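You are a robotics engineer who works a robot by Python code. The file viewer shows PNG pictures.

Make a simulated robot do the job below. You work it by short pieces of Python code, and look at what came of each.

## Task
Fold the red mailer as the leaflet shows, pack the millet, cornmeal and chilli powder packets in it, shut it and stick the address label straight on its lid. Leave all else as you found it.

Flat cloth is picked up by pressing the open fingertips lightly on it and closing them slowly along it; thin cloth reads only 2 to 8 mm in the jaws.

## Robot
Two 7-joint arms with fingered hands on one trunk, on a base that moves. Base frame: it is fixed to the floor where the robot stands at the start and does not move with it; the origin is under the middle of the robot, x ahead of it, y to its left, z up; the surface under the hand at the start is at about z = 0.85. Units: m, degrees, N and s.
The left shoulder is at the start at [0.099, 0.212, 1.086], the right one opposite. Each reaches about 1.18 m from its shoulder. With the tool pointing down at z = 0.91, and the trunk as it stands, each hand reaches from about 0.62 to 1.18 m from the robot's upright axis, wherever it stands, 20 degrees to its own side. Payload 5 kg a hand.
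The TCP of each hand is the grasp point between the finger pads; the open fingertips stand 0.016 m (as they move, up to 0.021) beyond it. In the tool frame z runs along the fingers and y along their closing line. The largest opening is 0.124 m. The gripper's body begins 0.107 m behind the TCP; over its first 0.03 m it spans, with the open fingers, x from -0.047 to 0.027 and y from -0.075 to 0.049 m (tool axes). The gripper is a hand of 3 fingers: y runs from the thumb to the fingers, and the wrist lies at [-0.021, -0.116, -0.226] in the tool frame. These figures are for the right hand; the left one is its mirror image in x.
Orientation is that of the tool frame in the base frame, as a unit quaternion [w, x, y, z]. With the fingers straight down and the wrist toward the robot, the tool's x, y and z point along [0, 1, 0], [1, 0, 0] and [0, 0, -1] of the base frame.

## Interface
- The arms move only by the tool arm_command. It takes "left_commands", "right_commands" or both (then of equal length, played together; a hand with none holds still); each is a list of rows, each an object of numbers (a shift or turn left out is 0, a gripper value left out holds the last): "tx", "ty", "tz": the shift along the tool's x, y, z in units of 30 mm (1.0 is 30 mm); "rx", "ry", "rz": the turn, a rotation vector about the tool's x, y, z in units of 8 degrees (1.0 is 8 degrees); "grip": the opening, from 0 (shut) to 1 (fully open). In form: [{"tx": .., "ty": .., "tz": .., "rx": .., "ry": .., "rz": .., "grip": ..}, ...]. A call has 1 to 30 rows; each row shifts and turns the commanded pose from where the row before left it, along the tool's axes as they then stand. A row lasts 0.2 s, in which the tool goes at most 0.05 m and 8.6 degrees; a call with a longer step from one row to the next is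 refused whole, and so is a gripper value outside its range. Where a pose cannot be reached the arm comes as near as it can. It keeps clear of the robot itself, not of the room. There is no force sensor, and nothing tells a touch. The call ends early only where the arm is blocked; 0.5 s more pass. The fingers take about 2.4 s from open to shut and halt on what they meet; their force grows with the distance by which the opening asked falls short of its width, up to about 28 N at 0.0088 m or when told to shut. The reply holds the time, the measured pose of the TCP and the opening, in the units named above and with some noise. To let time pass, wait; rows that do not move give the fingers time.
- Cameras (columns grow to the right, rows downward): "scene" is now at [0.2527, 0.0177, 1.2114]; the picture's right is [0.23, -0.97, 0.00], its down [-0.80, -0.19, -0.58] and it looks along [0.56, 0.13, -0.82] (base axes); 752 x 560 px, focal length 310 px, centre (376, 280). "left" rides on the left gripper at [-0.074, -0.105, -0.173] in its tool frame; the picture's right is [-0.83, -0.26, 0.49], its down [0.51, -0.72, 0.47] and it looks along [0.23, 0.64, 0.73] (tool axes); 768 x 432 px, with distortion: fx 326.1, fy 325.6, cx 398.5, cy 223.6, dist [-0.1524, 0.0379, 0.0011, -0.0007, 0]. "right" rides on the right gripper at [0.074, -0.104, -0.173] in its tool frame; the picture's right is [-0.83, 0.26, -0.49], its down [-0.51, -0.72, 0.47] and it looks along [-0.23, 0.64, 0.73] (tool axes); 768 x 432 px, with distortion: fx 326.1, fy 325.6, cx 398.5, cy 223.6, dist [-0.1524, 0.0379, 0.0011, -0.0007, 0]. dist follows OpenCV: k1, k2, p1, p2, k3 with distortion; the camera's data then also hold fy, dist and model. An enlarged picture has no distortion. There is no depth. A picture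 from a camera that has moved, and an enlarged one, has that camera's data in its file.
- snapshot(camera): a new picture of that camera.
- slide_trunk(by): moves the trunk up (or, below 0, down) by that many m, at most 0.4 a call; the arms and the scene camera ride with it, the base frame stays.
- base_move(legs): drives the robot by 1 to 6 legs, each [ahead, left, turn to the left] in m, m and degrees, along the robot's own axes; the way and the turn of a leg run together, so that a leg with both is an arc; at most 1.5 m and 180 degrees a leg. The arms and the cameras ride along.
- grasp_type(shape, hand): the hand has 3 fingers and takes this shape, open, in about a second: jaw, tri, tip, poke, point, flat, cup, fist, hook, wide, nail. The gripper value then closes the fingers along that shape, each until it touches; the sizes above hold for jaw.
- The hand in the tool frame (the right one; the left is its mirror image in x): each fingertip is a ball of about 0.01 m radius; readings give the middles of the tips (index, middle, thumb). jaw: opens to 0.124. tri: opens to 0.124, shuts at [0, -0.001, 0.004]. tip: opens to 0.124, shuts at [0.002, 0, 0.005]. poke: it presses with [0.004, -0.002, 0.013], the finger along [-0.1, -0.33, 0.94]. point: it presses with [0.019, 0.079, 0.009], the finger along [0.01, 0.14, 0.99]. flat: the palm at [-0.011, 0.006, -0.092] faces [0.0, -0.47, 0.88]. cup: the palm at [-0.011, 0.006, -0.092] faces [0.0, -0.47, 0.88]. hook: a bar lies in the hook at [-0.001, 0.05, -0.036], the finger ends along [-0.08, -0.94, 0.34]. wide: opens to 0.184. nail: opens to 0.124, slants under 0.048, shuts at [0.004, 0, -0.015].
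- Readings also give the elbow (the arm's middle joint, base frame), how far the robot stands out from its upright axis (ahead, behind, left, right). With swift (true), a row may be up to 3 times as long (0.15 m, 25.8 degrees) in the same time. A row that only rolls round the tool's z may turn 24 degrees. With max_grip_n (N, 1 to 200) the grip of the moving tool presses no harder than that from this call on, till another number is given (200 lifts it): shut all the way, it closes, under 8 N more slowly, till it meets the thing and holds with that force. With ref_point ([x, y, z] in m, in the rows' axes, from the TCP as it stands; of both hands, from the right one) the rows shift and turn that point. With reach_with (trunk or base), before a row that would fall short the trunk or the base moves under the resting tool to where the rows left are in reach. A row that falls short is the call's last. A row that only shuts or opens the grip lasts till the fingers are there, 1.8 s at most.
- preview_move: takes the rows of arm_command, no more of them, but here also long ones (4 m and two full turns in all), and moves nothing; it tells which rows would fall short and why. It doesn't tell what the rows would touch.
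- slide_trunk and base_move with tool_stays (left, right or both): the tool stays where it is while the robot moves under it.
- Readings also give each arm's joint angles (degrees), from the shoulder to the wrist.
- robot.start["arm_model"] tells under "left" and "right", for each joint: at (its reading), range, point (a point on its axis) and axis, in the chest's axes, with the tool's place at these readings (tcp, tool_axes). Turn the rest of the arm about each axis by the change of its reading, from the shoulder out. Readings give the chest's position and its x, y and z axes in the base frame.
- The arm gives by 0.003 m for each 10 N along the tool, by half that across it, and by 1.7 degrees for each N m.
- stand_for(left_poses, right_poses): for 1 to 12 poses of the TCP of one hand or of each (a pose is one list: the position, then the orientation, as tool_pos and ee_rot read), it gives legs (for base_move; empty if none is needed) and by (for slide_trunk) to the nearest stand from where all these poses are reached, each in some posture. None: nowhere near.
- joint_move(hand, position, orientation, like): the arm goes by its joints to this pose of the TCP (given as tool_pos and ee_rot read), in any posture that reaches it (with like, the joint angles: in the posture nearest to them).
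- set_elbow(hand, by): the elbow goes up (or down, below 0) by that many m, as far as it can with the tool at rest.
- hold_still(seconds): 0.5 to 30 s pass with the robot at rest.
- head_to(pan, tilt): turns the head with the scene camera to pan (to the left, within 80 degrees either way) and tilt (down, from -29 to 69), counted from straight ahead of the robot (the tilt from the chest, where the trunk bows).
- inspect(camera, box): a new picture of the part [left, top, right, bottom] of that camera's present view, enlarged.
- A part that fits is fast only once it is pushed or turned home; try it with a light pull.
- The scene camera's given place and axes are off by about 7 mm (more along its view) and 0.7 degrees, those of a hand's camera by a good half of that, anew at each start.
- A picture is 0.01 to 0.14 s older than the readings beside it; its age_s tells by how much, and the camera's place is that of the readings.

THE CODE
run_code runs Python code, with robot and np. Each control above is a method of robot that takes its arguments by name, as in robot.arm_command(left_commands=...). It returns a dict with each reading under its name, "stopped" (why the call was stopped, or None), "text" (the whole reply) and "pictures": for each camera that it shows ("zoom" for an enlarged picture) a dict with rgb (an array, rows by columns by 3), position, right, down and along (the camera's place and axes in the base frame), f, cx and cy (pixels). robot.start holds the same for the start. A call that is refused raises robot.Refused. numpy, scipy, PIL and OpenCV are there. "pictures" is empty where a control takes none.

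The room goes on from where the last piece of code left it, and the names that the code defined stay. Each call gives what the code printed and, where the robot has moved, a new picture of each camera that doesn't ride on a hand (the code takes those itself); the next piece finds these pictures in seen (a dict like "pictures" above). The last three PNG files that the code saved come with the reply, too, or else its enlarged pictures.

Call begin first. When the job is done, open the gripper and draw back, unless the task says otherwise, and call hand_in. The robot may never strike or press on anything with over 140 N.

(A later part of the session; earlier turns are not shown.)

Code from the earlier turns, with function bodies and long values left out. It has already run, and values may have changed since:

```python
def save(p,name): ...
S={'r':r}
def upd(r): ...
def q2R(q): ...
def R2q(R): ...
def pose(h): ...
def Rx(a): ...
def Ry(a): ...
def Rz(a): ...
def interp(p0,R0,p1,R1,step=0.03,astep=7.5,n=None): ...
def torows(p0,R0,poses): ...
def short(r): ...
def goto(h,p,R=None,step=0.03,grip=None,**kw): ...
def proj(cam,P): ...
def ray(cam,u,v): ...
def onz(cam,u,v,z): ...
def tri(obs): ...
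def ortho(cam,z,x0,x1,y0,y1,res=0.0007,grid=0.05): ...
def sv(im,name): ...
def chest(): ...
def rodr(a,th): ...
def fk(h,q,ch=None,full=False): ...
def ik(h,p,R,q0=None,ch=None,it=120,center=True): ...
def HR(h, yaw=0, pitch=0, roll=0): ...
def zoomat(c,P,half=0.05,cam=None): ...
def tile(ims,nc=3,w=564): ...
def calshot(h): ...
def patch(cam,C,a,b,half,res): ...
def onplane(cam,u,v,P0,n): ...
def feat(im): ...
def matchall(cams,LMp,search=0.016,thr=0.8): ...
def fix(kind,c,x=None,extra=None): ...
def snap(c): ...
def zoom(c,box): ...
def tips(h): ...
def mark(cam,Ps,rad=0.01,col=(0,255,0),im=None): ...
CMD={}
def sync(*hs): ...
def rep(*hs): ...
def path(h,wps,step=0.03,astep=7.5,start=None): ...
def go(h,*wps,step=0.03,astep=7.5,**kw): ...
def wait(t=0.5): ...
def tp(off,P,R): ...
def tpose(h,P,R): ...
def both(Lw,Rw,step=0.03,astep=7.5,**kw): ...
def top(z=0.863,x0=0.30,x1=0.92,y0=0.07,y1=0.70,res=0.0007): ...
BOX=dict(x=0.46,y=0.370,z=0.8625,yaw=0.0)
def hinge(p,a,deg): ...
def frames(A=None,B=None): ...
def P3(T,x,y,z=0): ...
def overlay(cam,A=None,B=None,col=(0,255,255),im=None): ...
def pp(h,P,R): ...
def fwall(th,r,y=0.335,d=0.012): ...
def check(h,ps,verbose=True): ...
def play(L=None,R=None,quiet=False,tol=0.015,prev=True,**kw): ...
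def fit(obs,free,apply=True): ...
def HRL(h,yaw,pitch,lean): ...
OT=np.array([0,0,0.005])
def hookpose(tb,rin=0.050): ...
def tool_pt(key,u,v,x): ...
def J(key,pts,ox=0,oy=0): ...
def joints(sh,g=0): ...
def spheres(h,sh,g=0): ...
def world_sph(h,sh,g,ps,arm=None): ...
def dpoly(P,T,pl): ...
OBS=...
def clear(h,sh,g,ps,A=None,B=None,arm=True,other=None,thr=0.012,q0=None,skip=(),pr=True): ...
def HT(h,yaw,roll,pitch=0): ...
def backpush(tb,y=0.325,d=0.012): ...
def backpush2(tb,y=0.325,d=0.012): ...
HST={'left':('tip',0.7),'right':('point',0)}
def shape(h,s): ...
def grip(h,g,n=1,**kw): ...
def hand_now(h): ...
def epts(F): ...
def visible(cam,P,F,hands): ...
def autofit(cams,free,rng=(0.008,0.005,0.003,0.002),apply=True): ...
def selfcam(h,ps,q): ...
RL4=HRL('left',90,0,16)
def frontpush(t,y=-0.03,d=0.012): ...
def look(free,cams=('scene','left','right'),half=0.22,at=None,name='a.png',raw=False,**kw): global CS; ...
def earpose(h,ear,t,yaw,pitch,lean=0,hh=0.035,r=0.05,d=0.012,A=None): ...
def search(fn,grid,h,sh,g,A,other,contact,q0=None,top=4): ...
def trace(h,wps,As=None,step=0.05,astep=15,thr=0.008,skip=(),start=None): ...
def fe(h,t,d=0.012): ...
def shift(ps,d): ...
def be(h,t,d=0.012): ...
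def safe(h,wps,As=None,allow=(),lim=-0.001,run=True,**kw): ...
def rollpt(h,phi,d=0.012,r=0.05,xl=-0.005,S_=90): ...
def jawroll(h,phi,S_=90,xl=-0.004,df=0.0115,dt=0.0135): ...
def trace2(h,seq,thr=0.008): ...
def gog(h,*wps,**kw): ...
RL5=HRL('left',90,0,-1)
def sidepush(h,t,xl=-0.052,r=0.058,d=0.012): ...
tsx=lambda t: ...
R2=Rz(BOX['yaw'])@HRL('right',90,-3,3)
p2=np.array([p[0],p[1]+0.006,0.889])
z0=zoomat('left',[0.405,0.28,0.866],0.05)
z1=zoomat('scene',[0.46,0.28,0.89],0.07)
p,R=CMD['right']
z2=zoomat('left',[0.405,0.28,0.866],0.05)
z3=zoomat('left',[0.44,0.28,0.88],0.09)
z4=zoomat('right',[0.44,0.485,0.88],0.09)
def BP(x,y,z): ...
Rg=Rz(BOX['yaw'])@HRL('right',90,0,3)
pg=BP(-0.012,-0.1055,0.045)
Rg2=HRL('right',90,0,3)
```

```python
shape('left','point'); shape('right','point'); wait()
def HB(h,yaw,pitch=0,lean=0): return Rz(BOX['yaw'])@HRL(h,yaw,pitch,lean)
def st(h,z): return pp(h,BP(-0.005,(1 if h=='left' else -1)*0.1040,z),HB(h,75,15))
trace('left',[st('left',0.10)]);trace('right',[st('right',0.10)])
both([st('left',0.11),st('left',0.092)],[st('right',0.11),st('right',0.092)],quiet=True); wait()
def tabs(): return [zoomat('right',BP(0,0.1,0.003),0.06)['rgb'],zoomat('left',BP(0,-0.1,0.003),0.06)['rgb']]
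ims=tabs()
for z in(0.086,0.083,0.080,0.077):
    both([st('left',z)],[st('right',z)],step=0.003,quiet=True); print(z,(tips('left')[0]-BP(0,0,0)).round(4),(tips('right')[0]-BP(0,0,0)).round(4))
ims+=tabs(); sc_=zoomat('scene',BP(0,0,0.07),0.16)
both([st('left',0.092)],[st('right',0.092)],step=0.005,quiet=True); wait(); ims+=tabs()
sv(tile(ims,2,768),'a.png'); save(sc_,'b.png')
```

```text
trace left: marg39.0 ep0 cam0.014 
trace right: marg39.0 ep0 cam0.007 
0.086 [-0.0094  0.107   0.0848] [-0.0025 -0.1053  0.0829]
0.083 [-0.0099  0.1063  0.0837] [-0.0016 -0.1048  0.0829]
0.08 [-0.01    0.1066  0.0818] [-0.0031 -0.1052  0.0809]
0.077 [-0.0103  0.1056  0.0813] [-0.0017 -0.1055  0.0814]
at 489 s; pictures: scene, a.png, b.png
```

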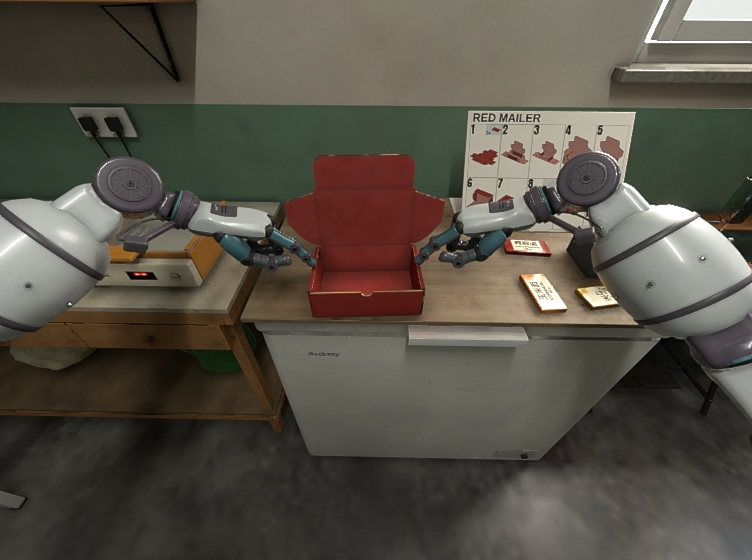

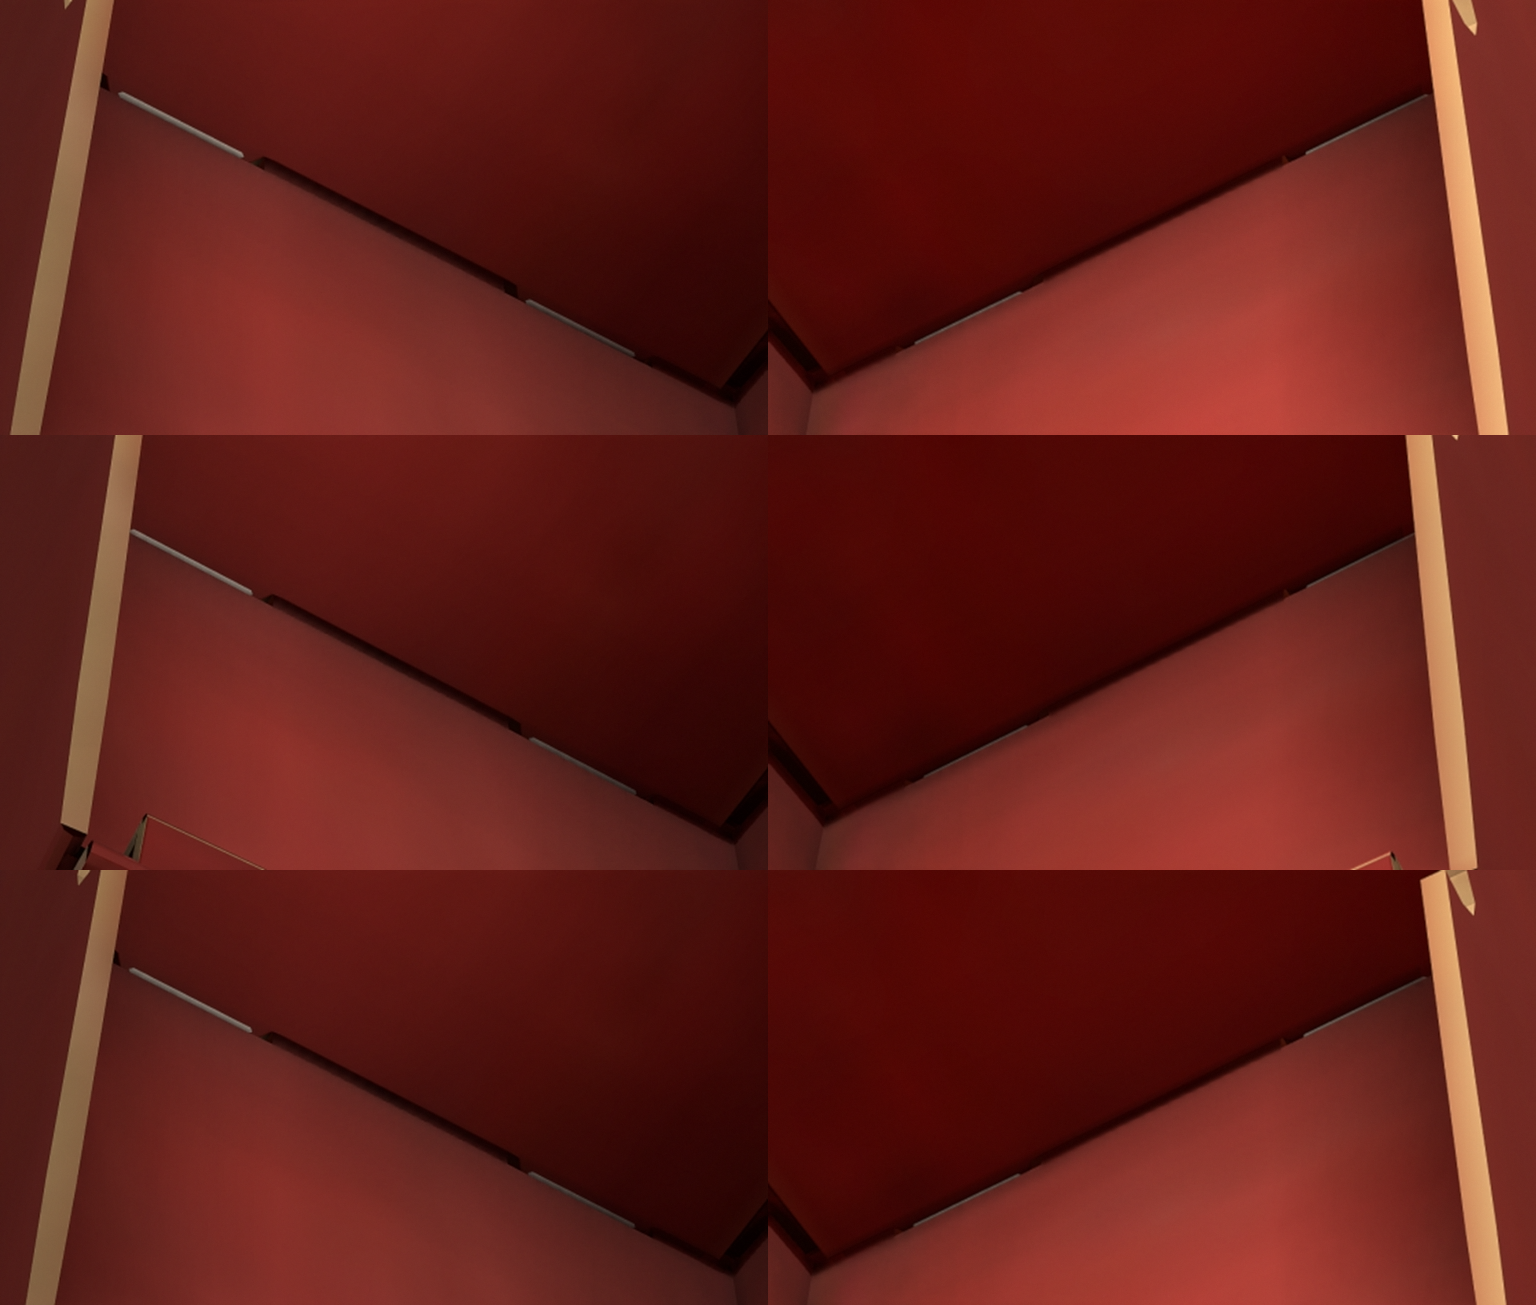

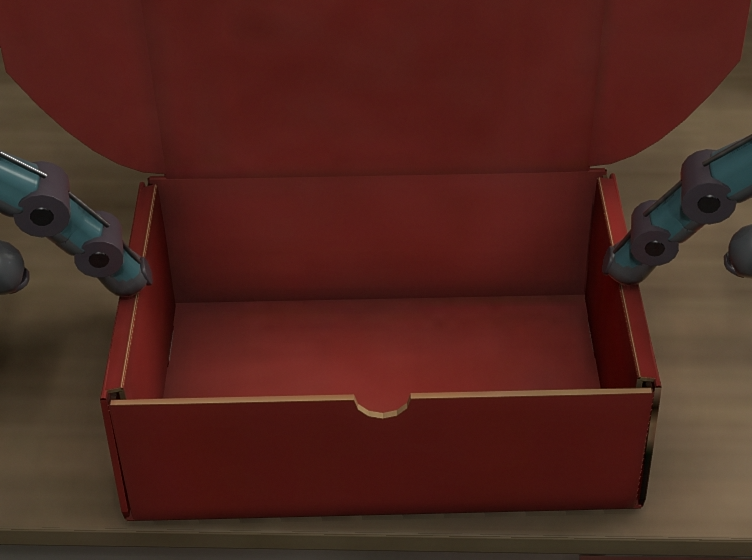

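```python
def st(h,z): return pp(h,BP(-0.005,(1 if h=='left' else -1)*0.1022,z),HB(h,75,3))
both([st('left',0.092)],[st('right',0.092)],quiet=True); wait()
def tabs(): return [zoomat('right',BP(-0.01,0.1,0.003),0.04)['rgb'],zoomat('left',BP(-0.01,-0.1,0.003),0.04)['rgb']]
ims=tabs()
for z in(0.083,0.079,0.075):
    both([st('left',z)],[st('right',z)],step=0.003,quiet=True); print(z,(tips('left')[0]-BP(0,0,0)).round(4),(tips('right')[0]-BP(0,0,0)).round(4))
ims+=tabs(); sc_=zoomat('scene',BP(0,0,0.07),0.16)
both([st('left',0.092)],[st('right',0.092)],step=0.005,quiet=True); wait(); ims+=tabs()
sv(tile(ims,2,768),'a.png')
```

```text
0.083 [-0.0118  0.1057  0.0827] [-0.0013 -0.1035  0.0829]
0.079 [-0.0101  0.1043  0.0809] [-0.001  -0.1023  0.0817]
0.075 [-0.0101  0.1047  0.0831] [-0.0006 -0.1031  0.0813]
at 495 s; pictures: scene, a.png
```

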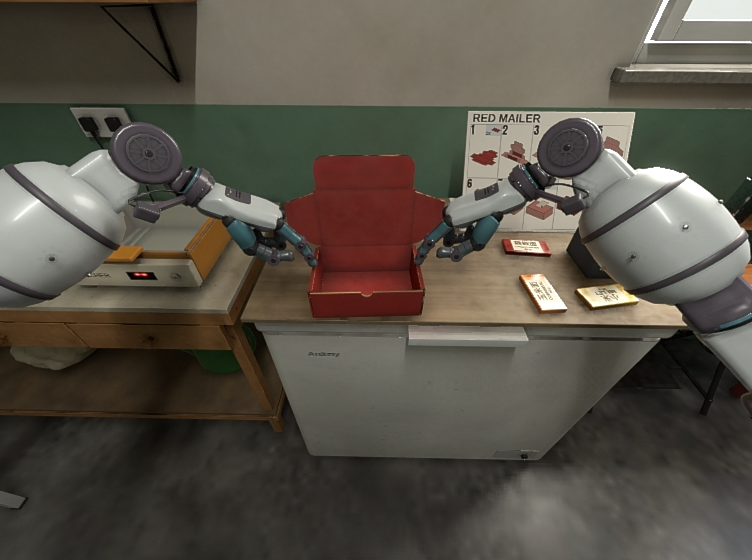

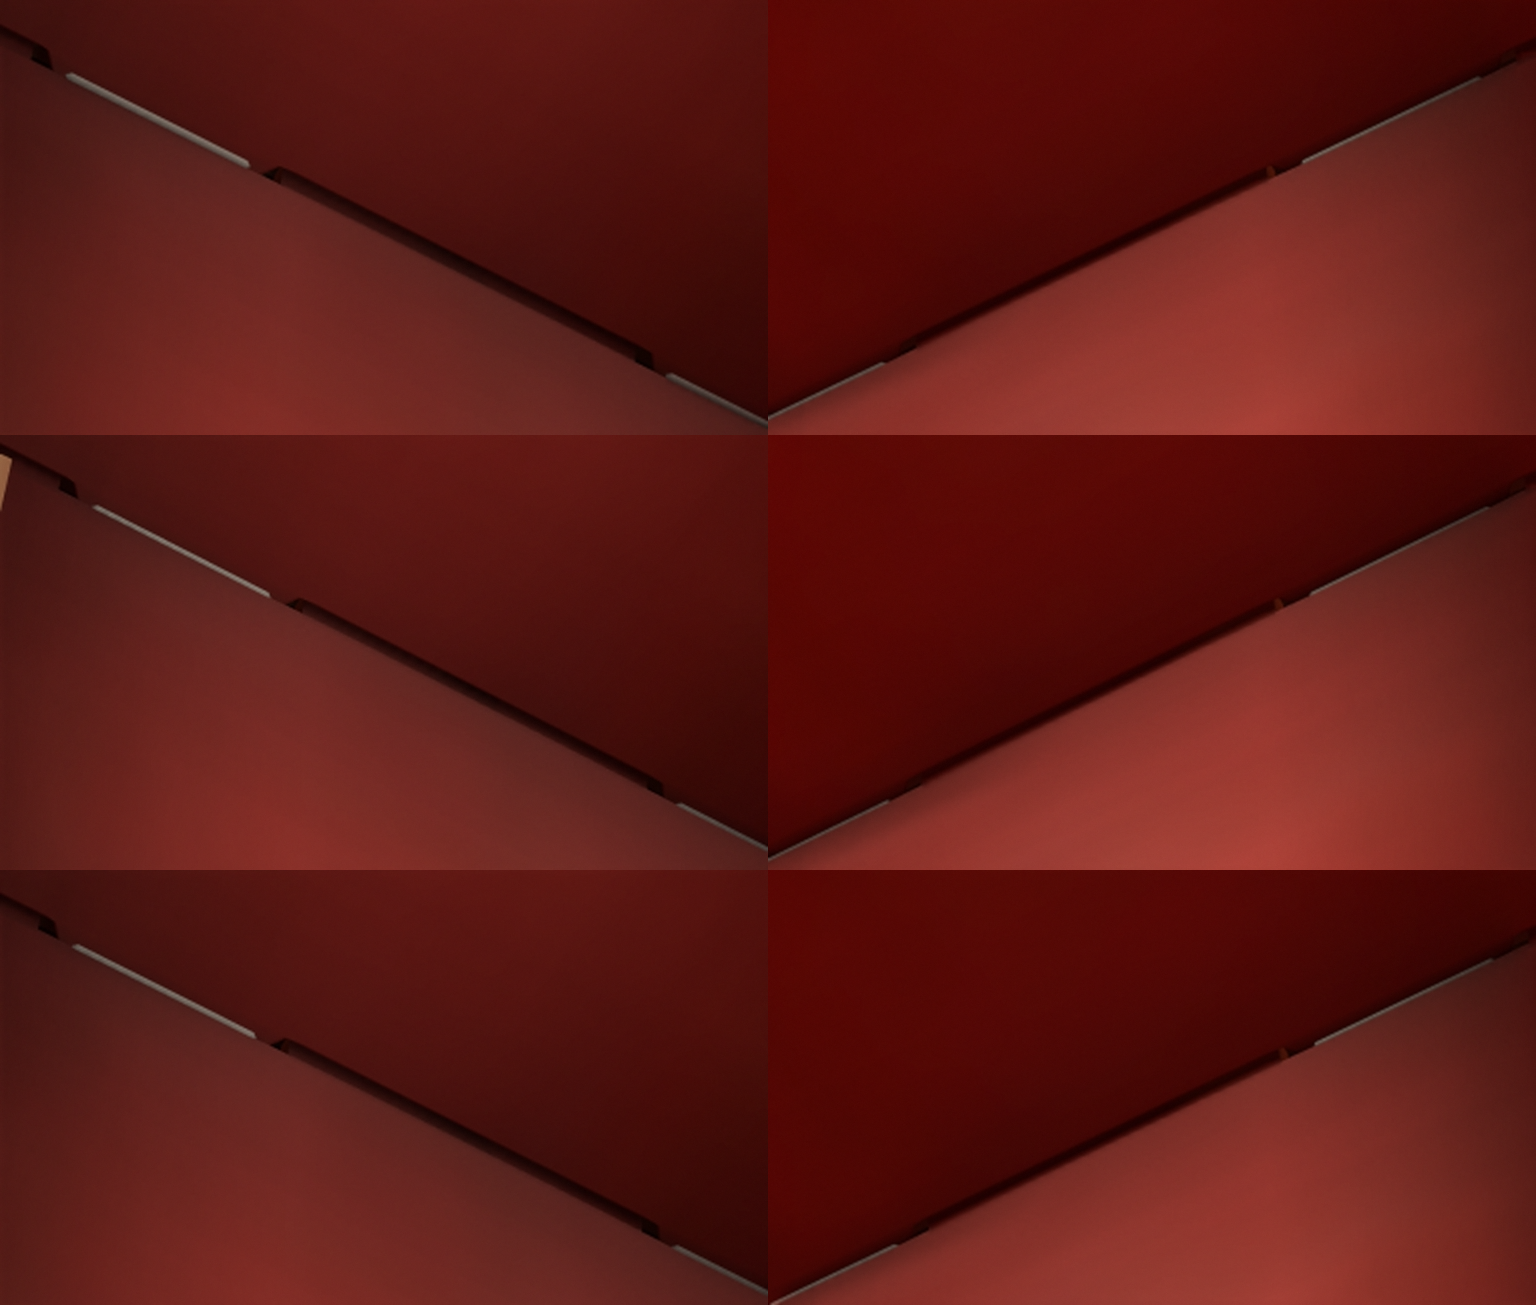

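```python
both([shift(CMD['left'],[0,0.02,0.04]),([0.45,0.62,1.03],HR('left',70,10))],[shift(CMD['right'],[0,-0.02,0.04]),([0.47,0.10,1.05],HR('right',55,5))],quiet=True)
shape('right','jaw'); grip('right',0.72)
upd(robot.head_to(pan=-30,tilt=42))
go('right',([0.52,-0.15,1.12],HR('right',20,0)),quiet=True); wait()
cr=snap('right'); cs=zoomat('scene',[0.55,-0.06,0.87],0.22)
sv(np.hstack([ortho(cs,0.875,0.40,0.72,-0.22,0.08,res=0.0004,grid=0.02),ortho(cr,0.875,0.40,0.72,-0.22,0.08,res=0.0004,grid=0.02)]),'a.png'); save(cs,'b.png')
```

```text
at 504 s; pictures: scene, a.png, b.png
```

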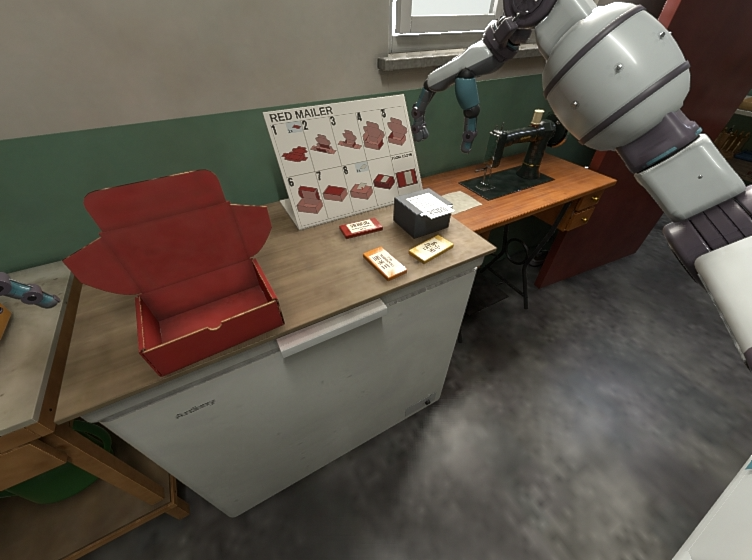

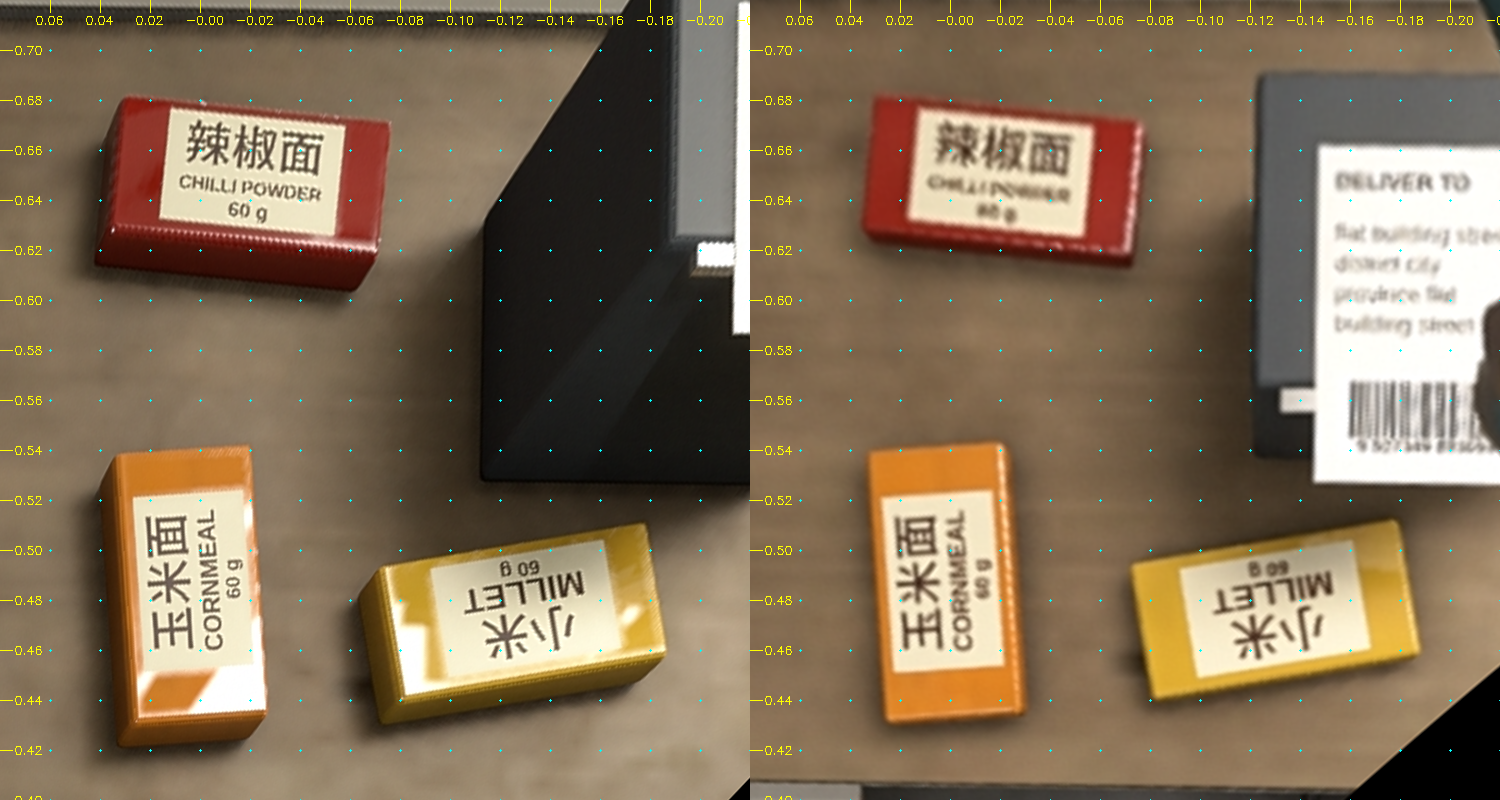

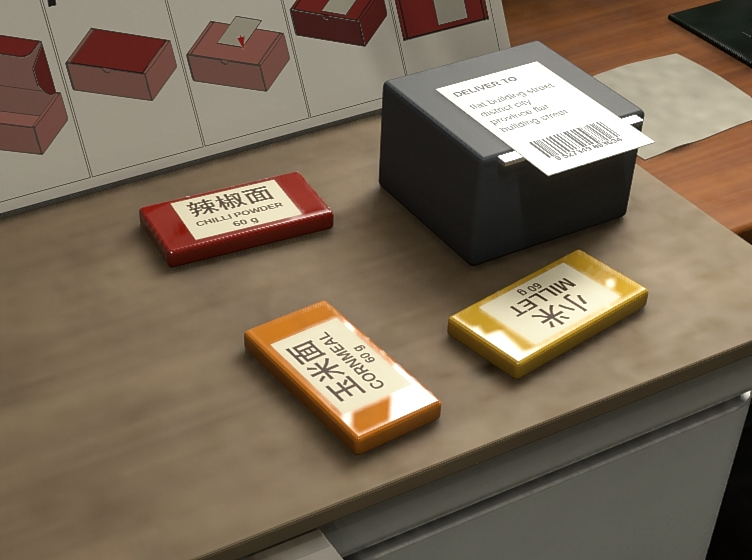

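```python
OBS['printer']=([0.538,-0.245,0.8],[0.66,-0.112,0.936]); OBS['label']=([0.51,-0.215,0.925],[0.62,-0.13,0.94]); OBS.pop('packs',None)
grip('right',1.0,max_grip_n=12)
Rm=HR('right',99.4,0); pm=np.array([0.4758,-0.1296,0.8765])+Rm@np.array([0.002,0,0])
print(ik('right',pm,Rm))
clear('right','jaw',1.0,(pm,Rm),thr=0.025)
w=trace('right',[(pm+[0,0,0.12],Rm),(pm,Rm)],thr=0.02)
Rp=HB('right',90,0,9); pl=BP(0.037,-0.002,0.0155)
clear('right','jaw',0.93,(pl,Rp),thr=0.015); clear('right','jaw',1.0,(pl,Rp),thr=0.015)
Rp=HB('right',90,0,0); clear('right','jaw',1.0,(BP(0.01,-0.004,0.0155),Rp),thr=0.015)
```

```text
{'q': array([ 98.,  64., -65.,  73., 116., -92., -91.]), 'ep': 0.0, 'ea': 0.0, 'marg': 23.0, 'el': array([ 0.07, -0.26,  1.1 ]), 'wr': array([ 0.51, -0.24,  1.1 ])}
   ep0.0 m19 q[90, 61, -52, 73, 110, -96, -89]  table/mtip:-0 table/itip:1 table/ttip:2 table/mdip:9 table/idip:10 table/t3:12 label/t1:15 label/t2:16 table/i2:17
trace right: marg19.0 ep0 cam-0.061 table/mtip:-0@1 table/itip:1@1 table/ttip:2@1 table/mdip:9@1 table/idip:10@1 label/t2:12@1 label/t3:12@1 table/t3:12@1 label/t1:15@1 label/ttip:15@1 table/i2:17@1 table/m2:17@1
   ep0.0 m40 q[91, 28, -55, 91, 81, -75, -44]  tuck/wrist:-5 base/itip:-1 base/ttip:1 table/itip:1 lid/flange:2 base/mtip:2 table/ttip:3 table/mtip:4 tuck/flange:4
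   ep0.0 m40 q[91, 28, -55, 91, 81, -75, -44]  tuck/wrist:-5 base/itip:-1 base/ttip:1 table/itip:1 lid/flange:2 base/mtip:2 table/ttip:3 table/mtip:4 tuck/flange:4
   ep0.0 m36 q[92, 28, -56, 90, 87, -79, -41]  tuck/wrist:-11 base/mtip:-1 lid/wrist:-1 base/itip:1 base/ttip:1 table/mtip:1 tuck/flange:2 lid/flange:2 table/itip:3
at 510 s; pictures: scene
```

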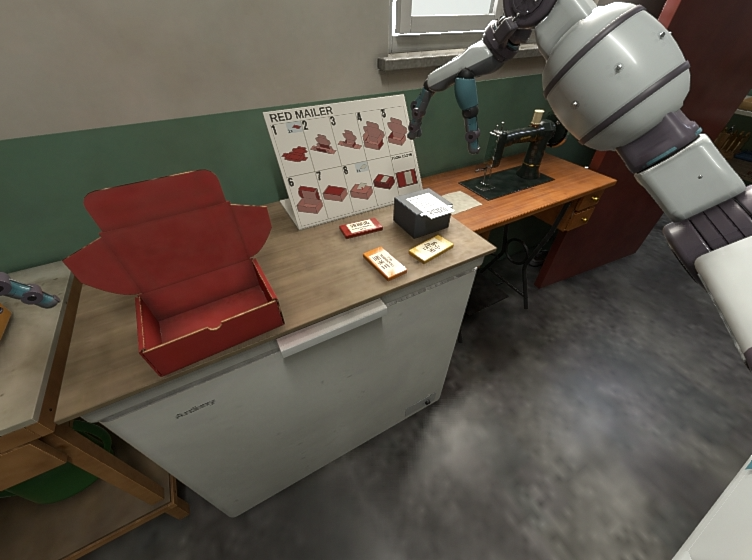

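```python
go('left',([0.36,0.80,1.08],HR('left',45,5)),quiet=True)
r=upd(robot.base_move(legs=[[0.06,-0.2,0]],tool_stays='right')); print(r['stopped'],r['robot x, y, heading']); wait(); sync(); rep()
upd(robot.head_to(pan=-12,tilt=42))
w=trace('right',[(pm+[0,0,0.12],Rm),(pm,Rm)],thr=0.014)
Rp=HB('right',90,0,3); pl=BP(0.0,-0.003,0.0155)
s=clear('right','jaw',1.0,(pl,Rp),thr=0.015)
Rc=HR('right',84.7,0); pc=np.array([0.650,-0.020,0.8765]); _,s=clear('right','jaw',1.0,(pc,Rc),thr=0.02); print(selfcam('right',(pc,Rc),s['q']))
Ro=HR('right',3.8,0); po=np.array([0.4866,0.0032,0.8765]); _,s=clear('right','jaw',1.0,(po,Ro),thr=0.02)
```

```text
None [-0.1799, 0.1607, -0.0]
left: p[0.4194 0.6013 1.0787] err_mm[0. 0. 0.] ang0.0 op0.0002 marg30(j4) el[-0.0724, 0.8496, 1.2004]
right: p[ 0.5211 -0.1512  1.1202] err_mm[0. 0. 0.] ang0.0 op0.1168 marg22(j6) el[0.153, -0.448, 1.0802]
trace right: marg29.0 ep0 cam-0.037 table/mtip:-0@1 table/itip:1@1 table/ttip:2@1 table/mdip:9@1 table/idip:10@1 label/t2:12@1 label/t3:12@1 table/t3:12@1
   ep0.0 m36 q[95, 13, -66, 93, 76, -72, -23]  base/mtip:0 base/itip:0 base/ttip:1 table/mtip:2 table/itip:2 table/ttip:3 tuck/wrist:7 base/idip:9 base/mdip:10
   ep0.0 m33 q[93, 37, -51, 77, 93, -82, -54]  table/mtip:-0 table/itip:1 table/ttip:2 printer/ttip:9 table/mdip:9 table/idip:10 printer/t3:11 printer/t2:12 table/t3:12
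-0.0257287158876714
   ep0.0 m17 q[82, 51, -55, 127, 40, -87, 59]  table/mtip:-0 table/itip:1 table/ttip:2 table/mdip:9 table/idip:10 table/t3:12 table/i2:17 table/m2:17
at 523 s; pictures: scene
```

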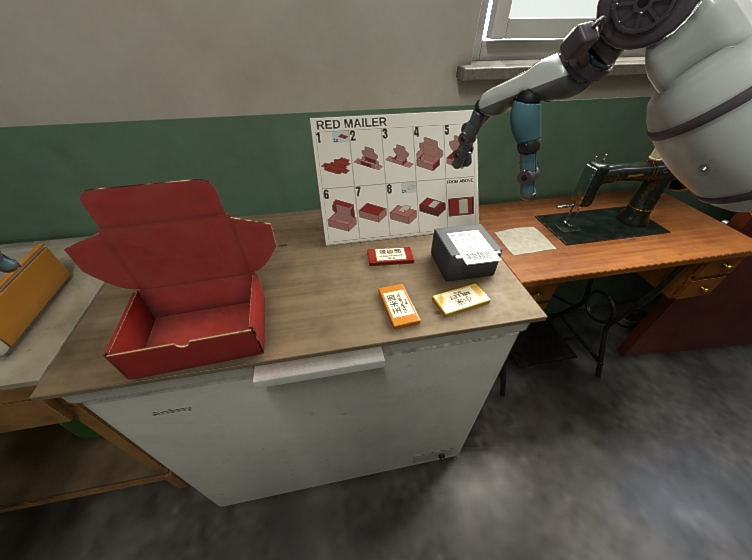

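```python
go('left',([0.38,0.70,1.08],HR('left',35,5)),quiet=True)
r=upd(robot.base_move(legs=[[0.0,-0.07,0]],tool_stays='right')); wait(); sync()
grip('right',1.0,3,max_grip_n=200); print(S['r']['right_opening'],S['r']['right_fingertips'])
safe('right',[(pm+[0,0,0.12],Rm),(pm+[0,0,0.03],Rm)])
print(selfcam('right',pose('right'),S['r']['right_joint angles']),tips('right').round(4))
go('right',(pm+[0,0,0.004],Rm),step=0.008); print(tips('right').round(4))
sv(tile([zoomat('scene',pm,0.11)['rgb'],snap('right')['rgb']],2,768),'a.png')
```

```text
0.1168 [[0.0082, 0.0705, 0.0036], [-0.0151, 0.0723, 0.005], [0.0003, -0.0733, 0.0021]]
trace right: marg29.0 ep0 cam-0.025 
right: p[ 0.475  -0.1279  0.9059] err_mm[ 1.2  2.  -0.6] ang0.3 op0.1168 marg22(j6) el[0.1679, -0.463, 0.9723]
-0.03906576513411667 [[ 0.4552 -0.0597  0.9026]
 [ 0.4779 -0.0541  0.9012]
 [ 0.4868 -0.2002  0.9035]]
right: p[ 0.4735 -0.1286  0.8802] err_mm[-0.3  1.3 -0.3] ang0.2 op0.1168 marg23(j6) el[0.1615, -0.459, 0.9605]
[[ 0.4537 -0.0604  0.8768]
 [ 0.4764 -0.0548  0.8753]
 [ 0.4853 -0.2009  0.8779]]
at 539 s; pictures: scene, a.png
```

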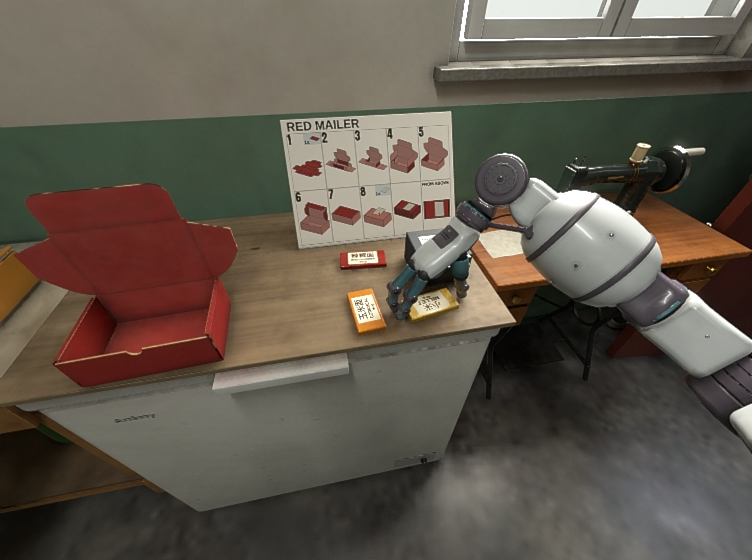

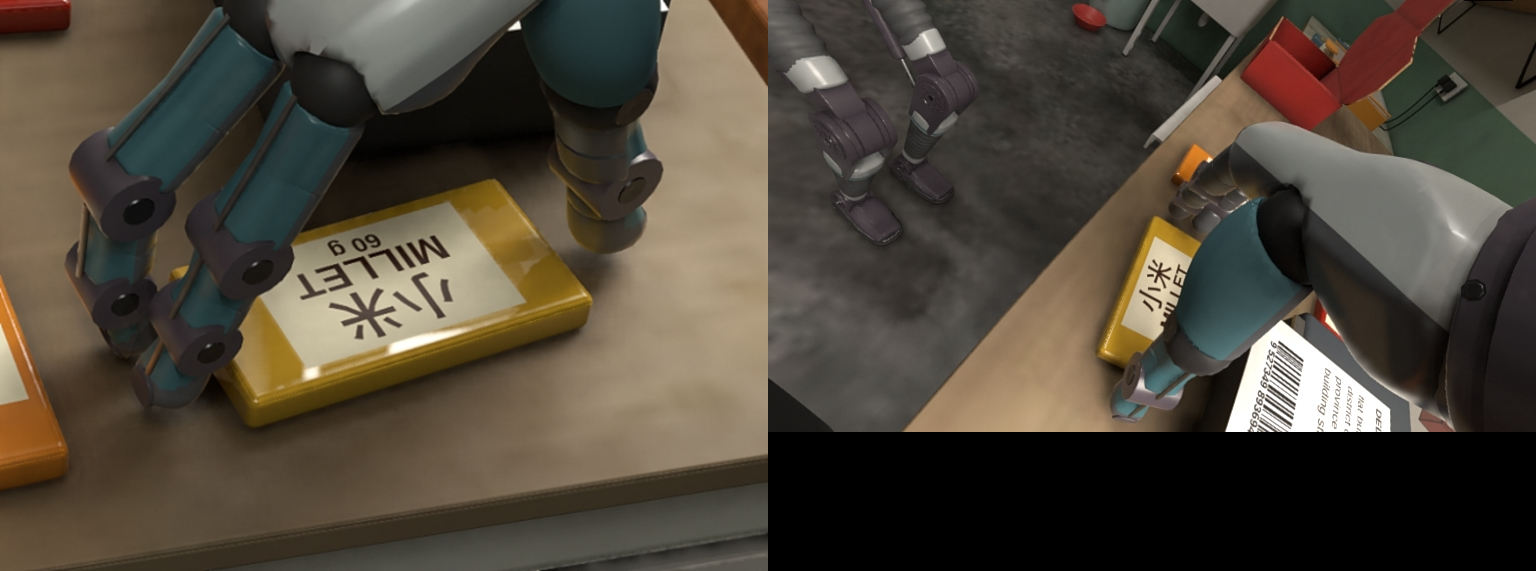

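```python
Rm=HR('right',99.4,1.0)
go('right',(pm+[0,0,-0.0015],Rm),step=0.003); print(tips('right').round(4))
grip('right',0.0,1,max_grip_n=15); wait(); HST['right']=('jaw',0.87); rep('right'); print(tips('right').round(4))
go('right',(pm+[0,0,0.025],Rm),step=0.006); wait(); rep('right')
sv(tile([zoomat('scene',pm+[0,0,0.01],0.11)['rgb'],snap('right')['rgb']],2,768),'a.png')
```

```text
right: p[ 0.4747 -0.1281  0.8763] err_mm[0.9 1.8 1.3] ang0.3 op0.1164 marg24(j6) el[0.1551, -0.4616, 0.9606]
[[ 0.4552 -0.0598  0.8738]
 [ 0.4779 -0.0542  0.8725]
 [ 0.4862 -0.2004  0.8731]]
right: p[ 0.4752 -0.1279  0.8774] err_mm[1.4 2.  2.4] ang0.4 op0.1023 marg24(j6) el[0.1595, -0.4587, 0.9576]
[[ 0.4568 -0.0664  0.8733]
 [ 0.48   -0.062   0.8743]
 [ 0.4856 -0.188   0.8734]]
right: p[ 0.4745 -0.1291  0.9017] err_mm[0.7 0.8 0.2] ang0.3 op0.1021 marg22(j6) el[0.1658, -0.4623, 0.9652]
right: p[ 0.4745 -0.1292  0.9013] err_mm[ 0.7  0.7 -0.2] ang0.3 op0.1021 marg22(j6) el[0.1658, -0.4623, 0.9652]
at 545 s; pictures: scene, a.png
```

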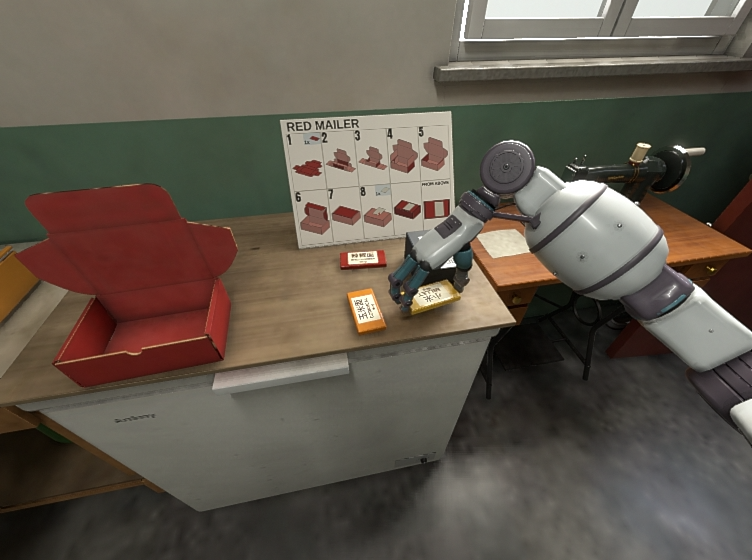

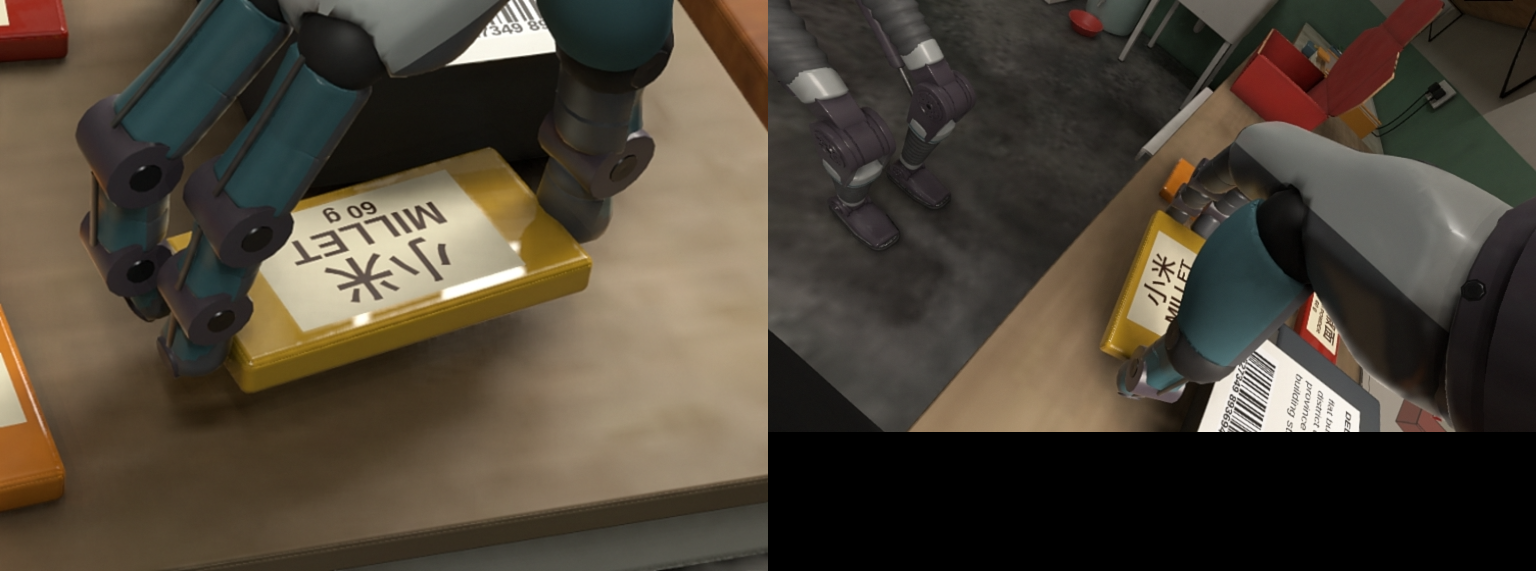

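```python
def place(k,via):
    Rp=HB('right',90,1,1.5); pl=BP(0.0,-0.002,0)+[0,0,0.0165+0.0142*k]
    safe('right',via+[(BP(-0.02,-0.2,0.12),Rp),(BP(-0.008,-0.002,0.12),Rp),(pl+[0,0,0.012],Rp)],step=0.02,astep=6)
    print('open',S['r']['right_opening'])
    go('right',(pl,Rp),step=0.004)
    a=zoomat('scene',BP(0,0,0.05),0.16)['rgb']
    grip('right',1.0,2); 
    safe('right',[(BP(-0.008,-0.002,0.12),Rp),(BP(-0.02,-0.2,0.14),Rp)],lim=-0.004,quiet=True)
    return a
upd(robot.head_to(pan=12,tilt=45))
a=place(0,[(pm+[-0.005,0.02,0.10],Rm)])
wait(); sv(tile([a,zoomat('scene',BP(0,0,0.05),0.16)['rgb'],snap('right')['rgb']],2,768),'a.png')
```

```text
trace right: marg29.0 ep0 cam-0.032 tuck/wrist:3@3
right: p[0.4933 0.3818 0.8946] err_mm[-1.3  3.1  3.6] ang0.5 op0.0979 marg25(j2) el[0.3283, -0.1099, 0.958]
open 0.0979
right: p[0.4928 0.3795 0.8879] err_mm[-1.8  0.8  8.9] ang1.8 op0.0981 marg26(j2) el[0.3258, -0.1172, 0.9587]
trace right: marg29.0 ep0 cam0.028
at 564 s; pictures: scene, a.png
```

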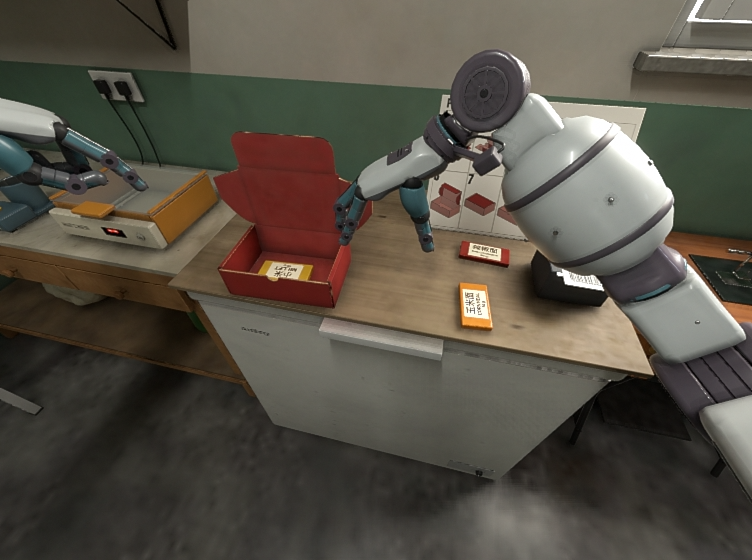

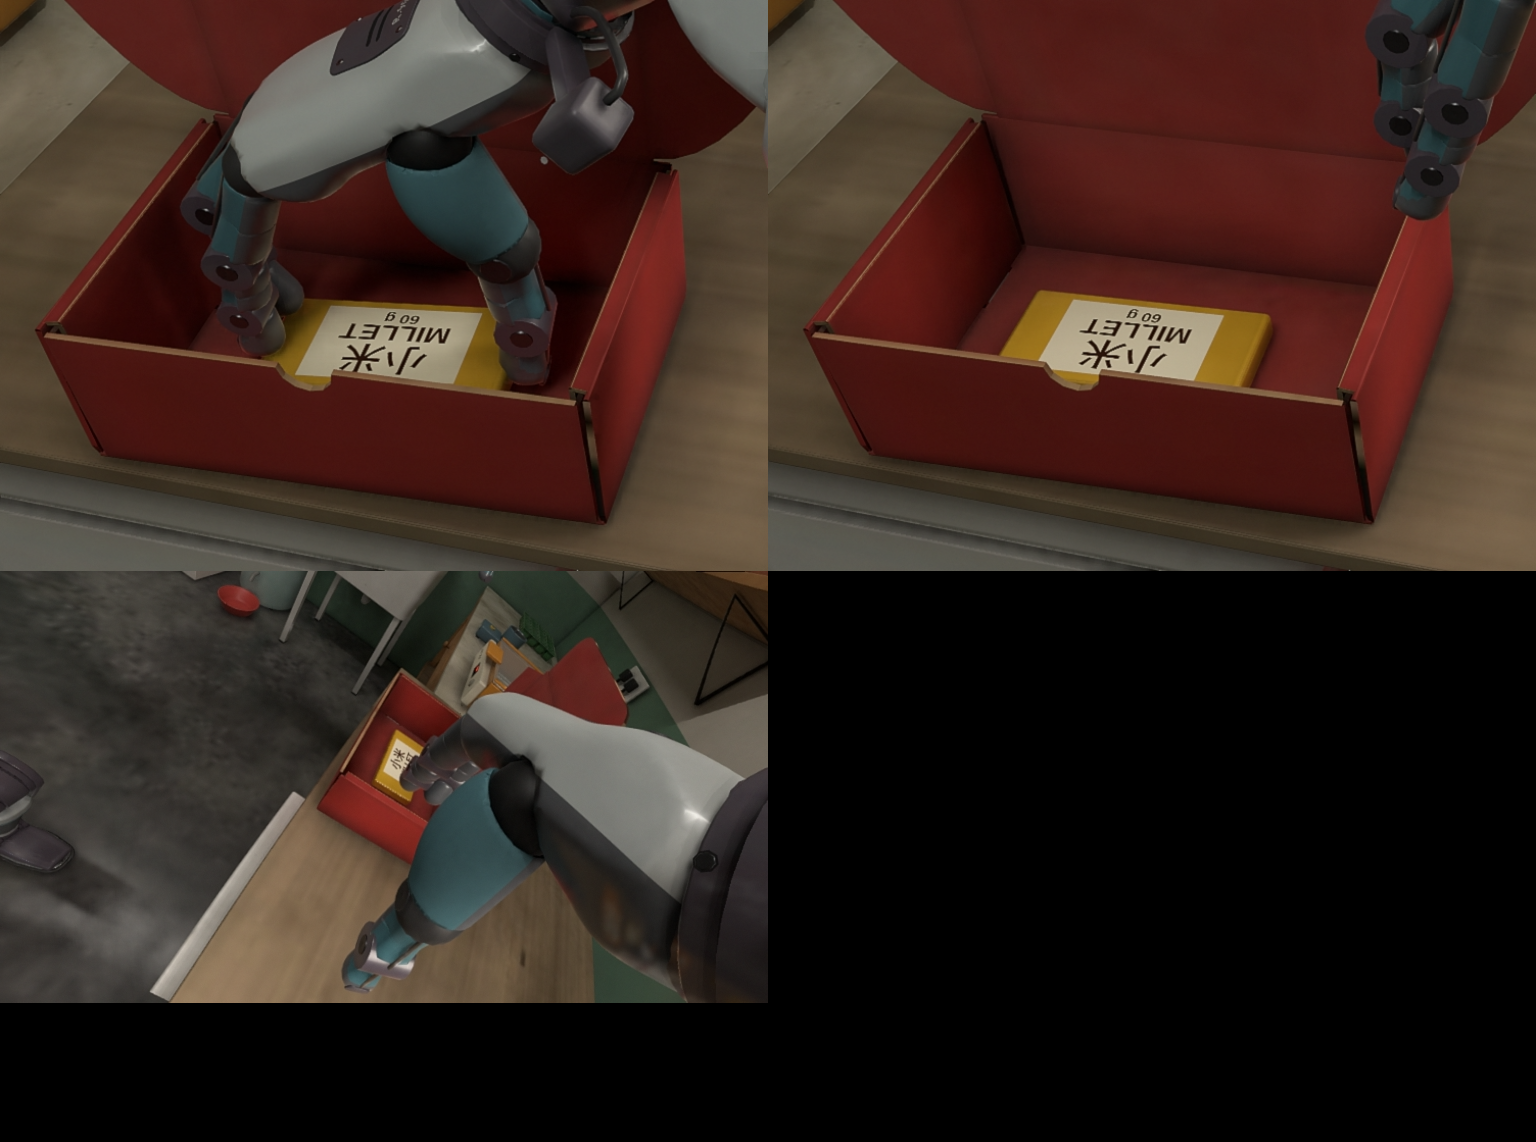

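```python
look(['x','y','yaw','F','B','lid'],cams=('scene','right'),name='b.png')
grip('right',0.66,2)
Ro=HR('right',93.8,1); po=np.array([0.4866,0.0032,0.8765])+Ro@np.array([0.002,0,0])
safe('right',[(po+[0,0,0.07],Ro),(po+[0,0,0.008],Ro)],quiet=True)
go('right',(po+[0,0,-0.001],Ro),step=0.003); print(tips('right').round(4))
grip('right',0.0,1,max_grip_n=8); wait(); HST['right']=('jaw',0.44); rep('right'); print(tips('right').round(4))
go('right',(po+[0,0,0.02],Ro),step=0.006); wait(2); rep('right')
sv(tile([zoomat('scene',po+[0,0,0.01],0.09)['rgb'],snap('right')['rgb']],2,768),'a.png')
```

```text
x=0.4943 y=0.3797 yaw=2.1(±0.1) F=90.3(±0.2) B=88.5(±0.4) lid=2.7(±0.6) n 653 med 0.32
trace right: marg34.0 ep0 cam0.002 table/ttip:8@1
right: p[0.486  0.004  0.8784] err_mm[1.4 0.9 2.9] ang0.5 op0.0808 marg29(j6) el[0.2127, -0.3936, 0.9377]
[[ 0.4749  0.053   0.8738]
 [ 0.4978  0.0561  0.8742]
 [ 0.4889 -0.0481  0.8754]]
right: p[0.4862 0.0036 0.8782] err_mm[1.6 0.5 2.7] ang0.8 op0.0608 marg28(j6) el[0.2153, -0.392, 0.9424]
[[ 0.4763  0.0365  0.8731]
 [ 0.5     0.0415  0.8727]
 [ 0.4903 -0.0418  0.8754]]
right: p[0.4862 0.0043 0.8968] err_mm[1.6 1.2 0.3] ang0.3 op0.0499 marg28(j6) el[0.2207, -0.3945, 0.9441]
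right: p[0.4863 0.0042 0.8967] err_mm[1.7 1.1 0.2] ang0.3 op0.0474 marg28(j6) el[0.2207, -0.3945, 0.9441]
at 578 s; pictures: scene, b.png, a.png
```

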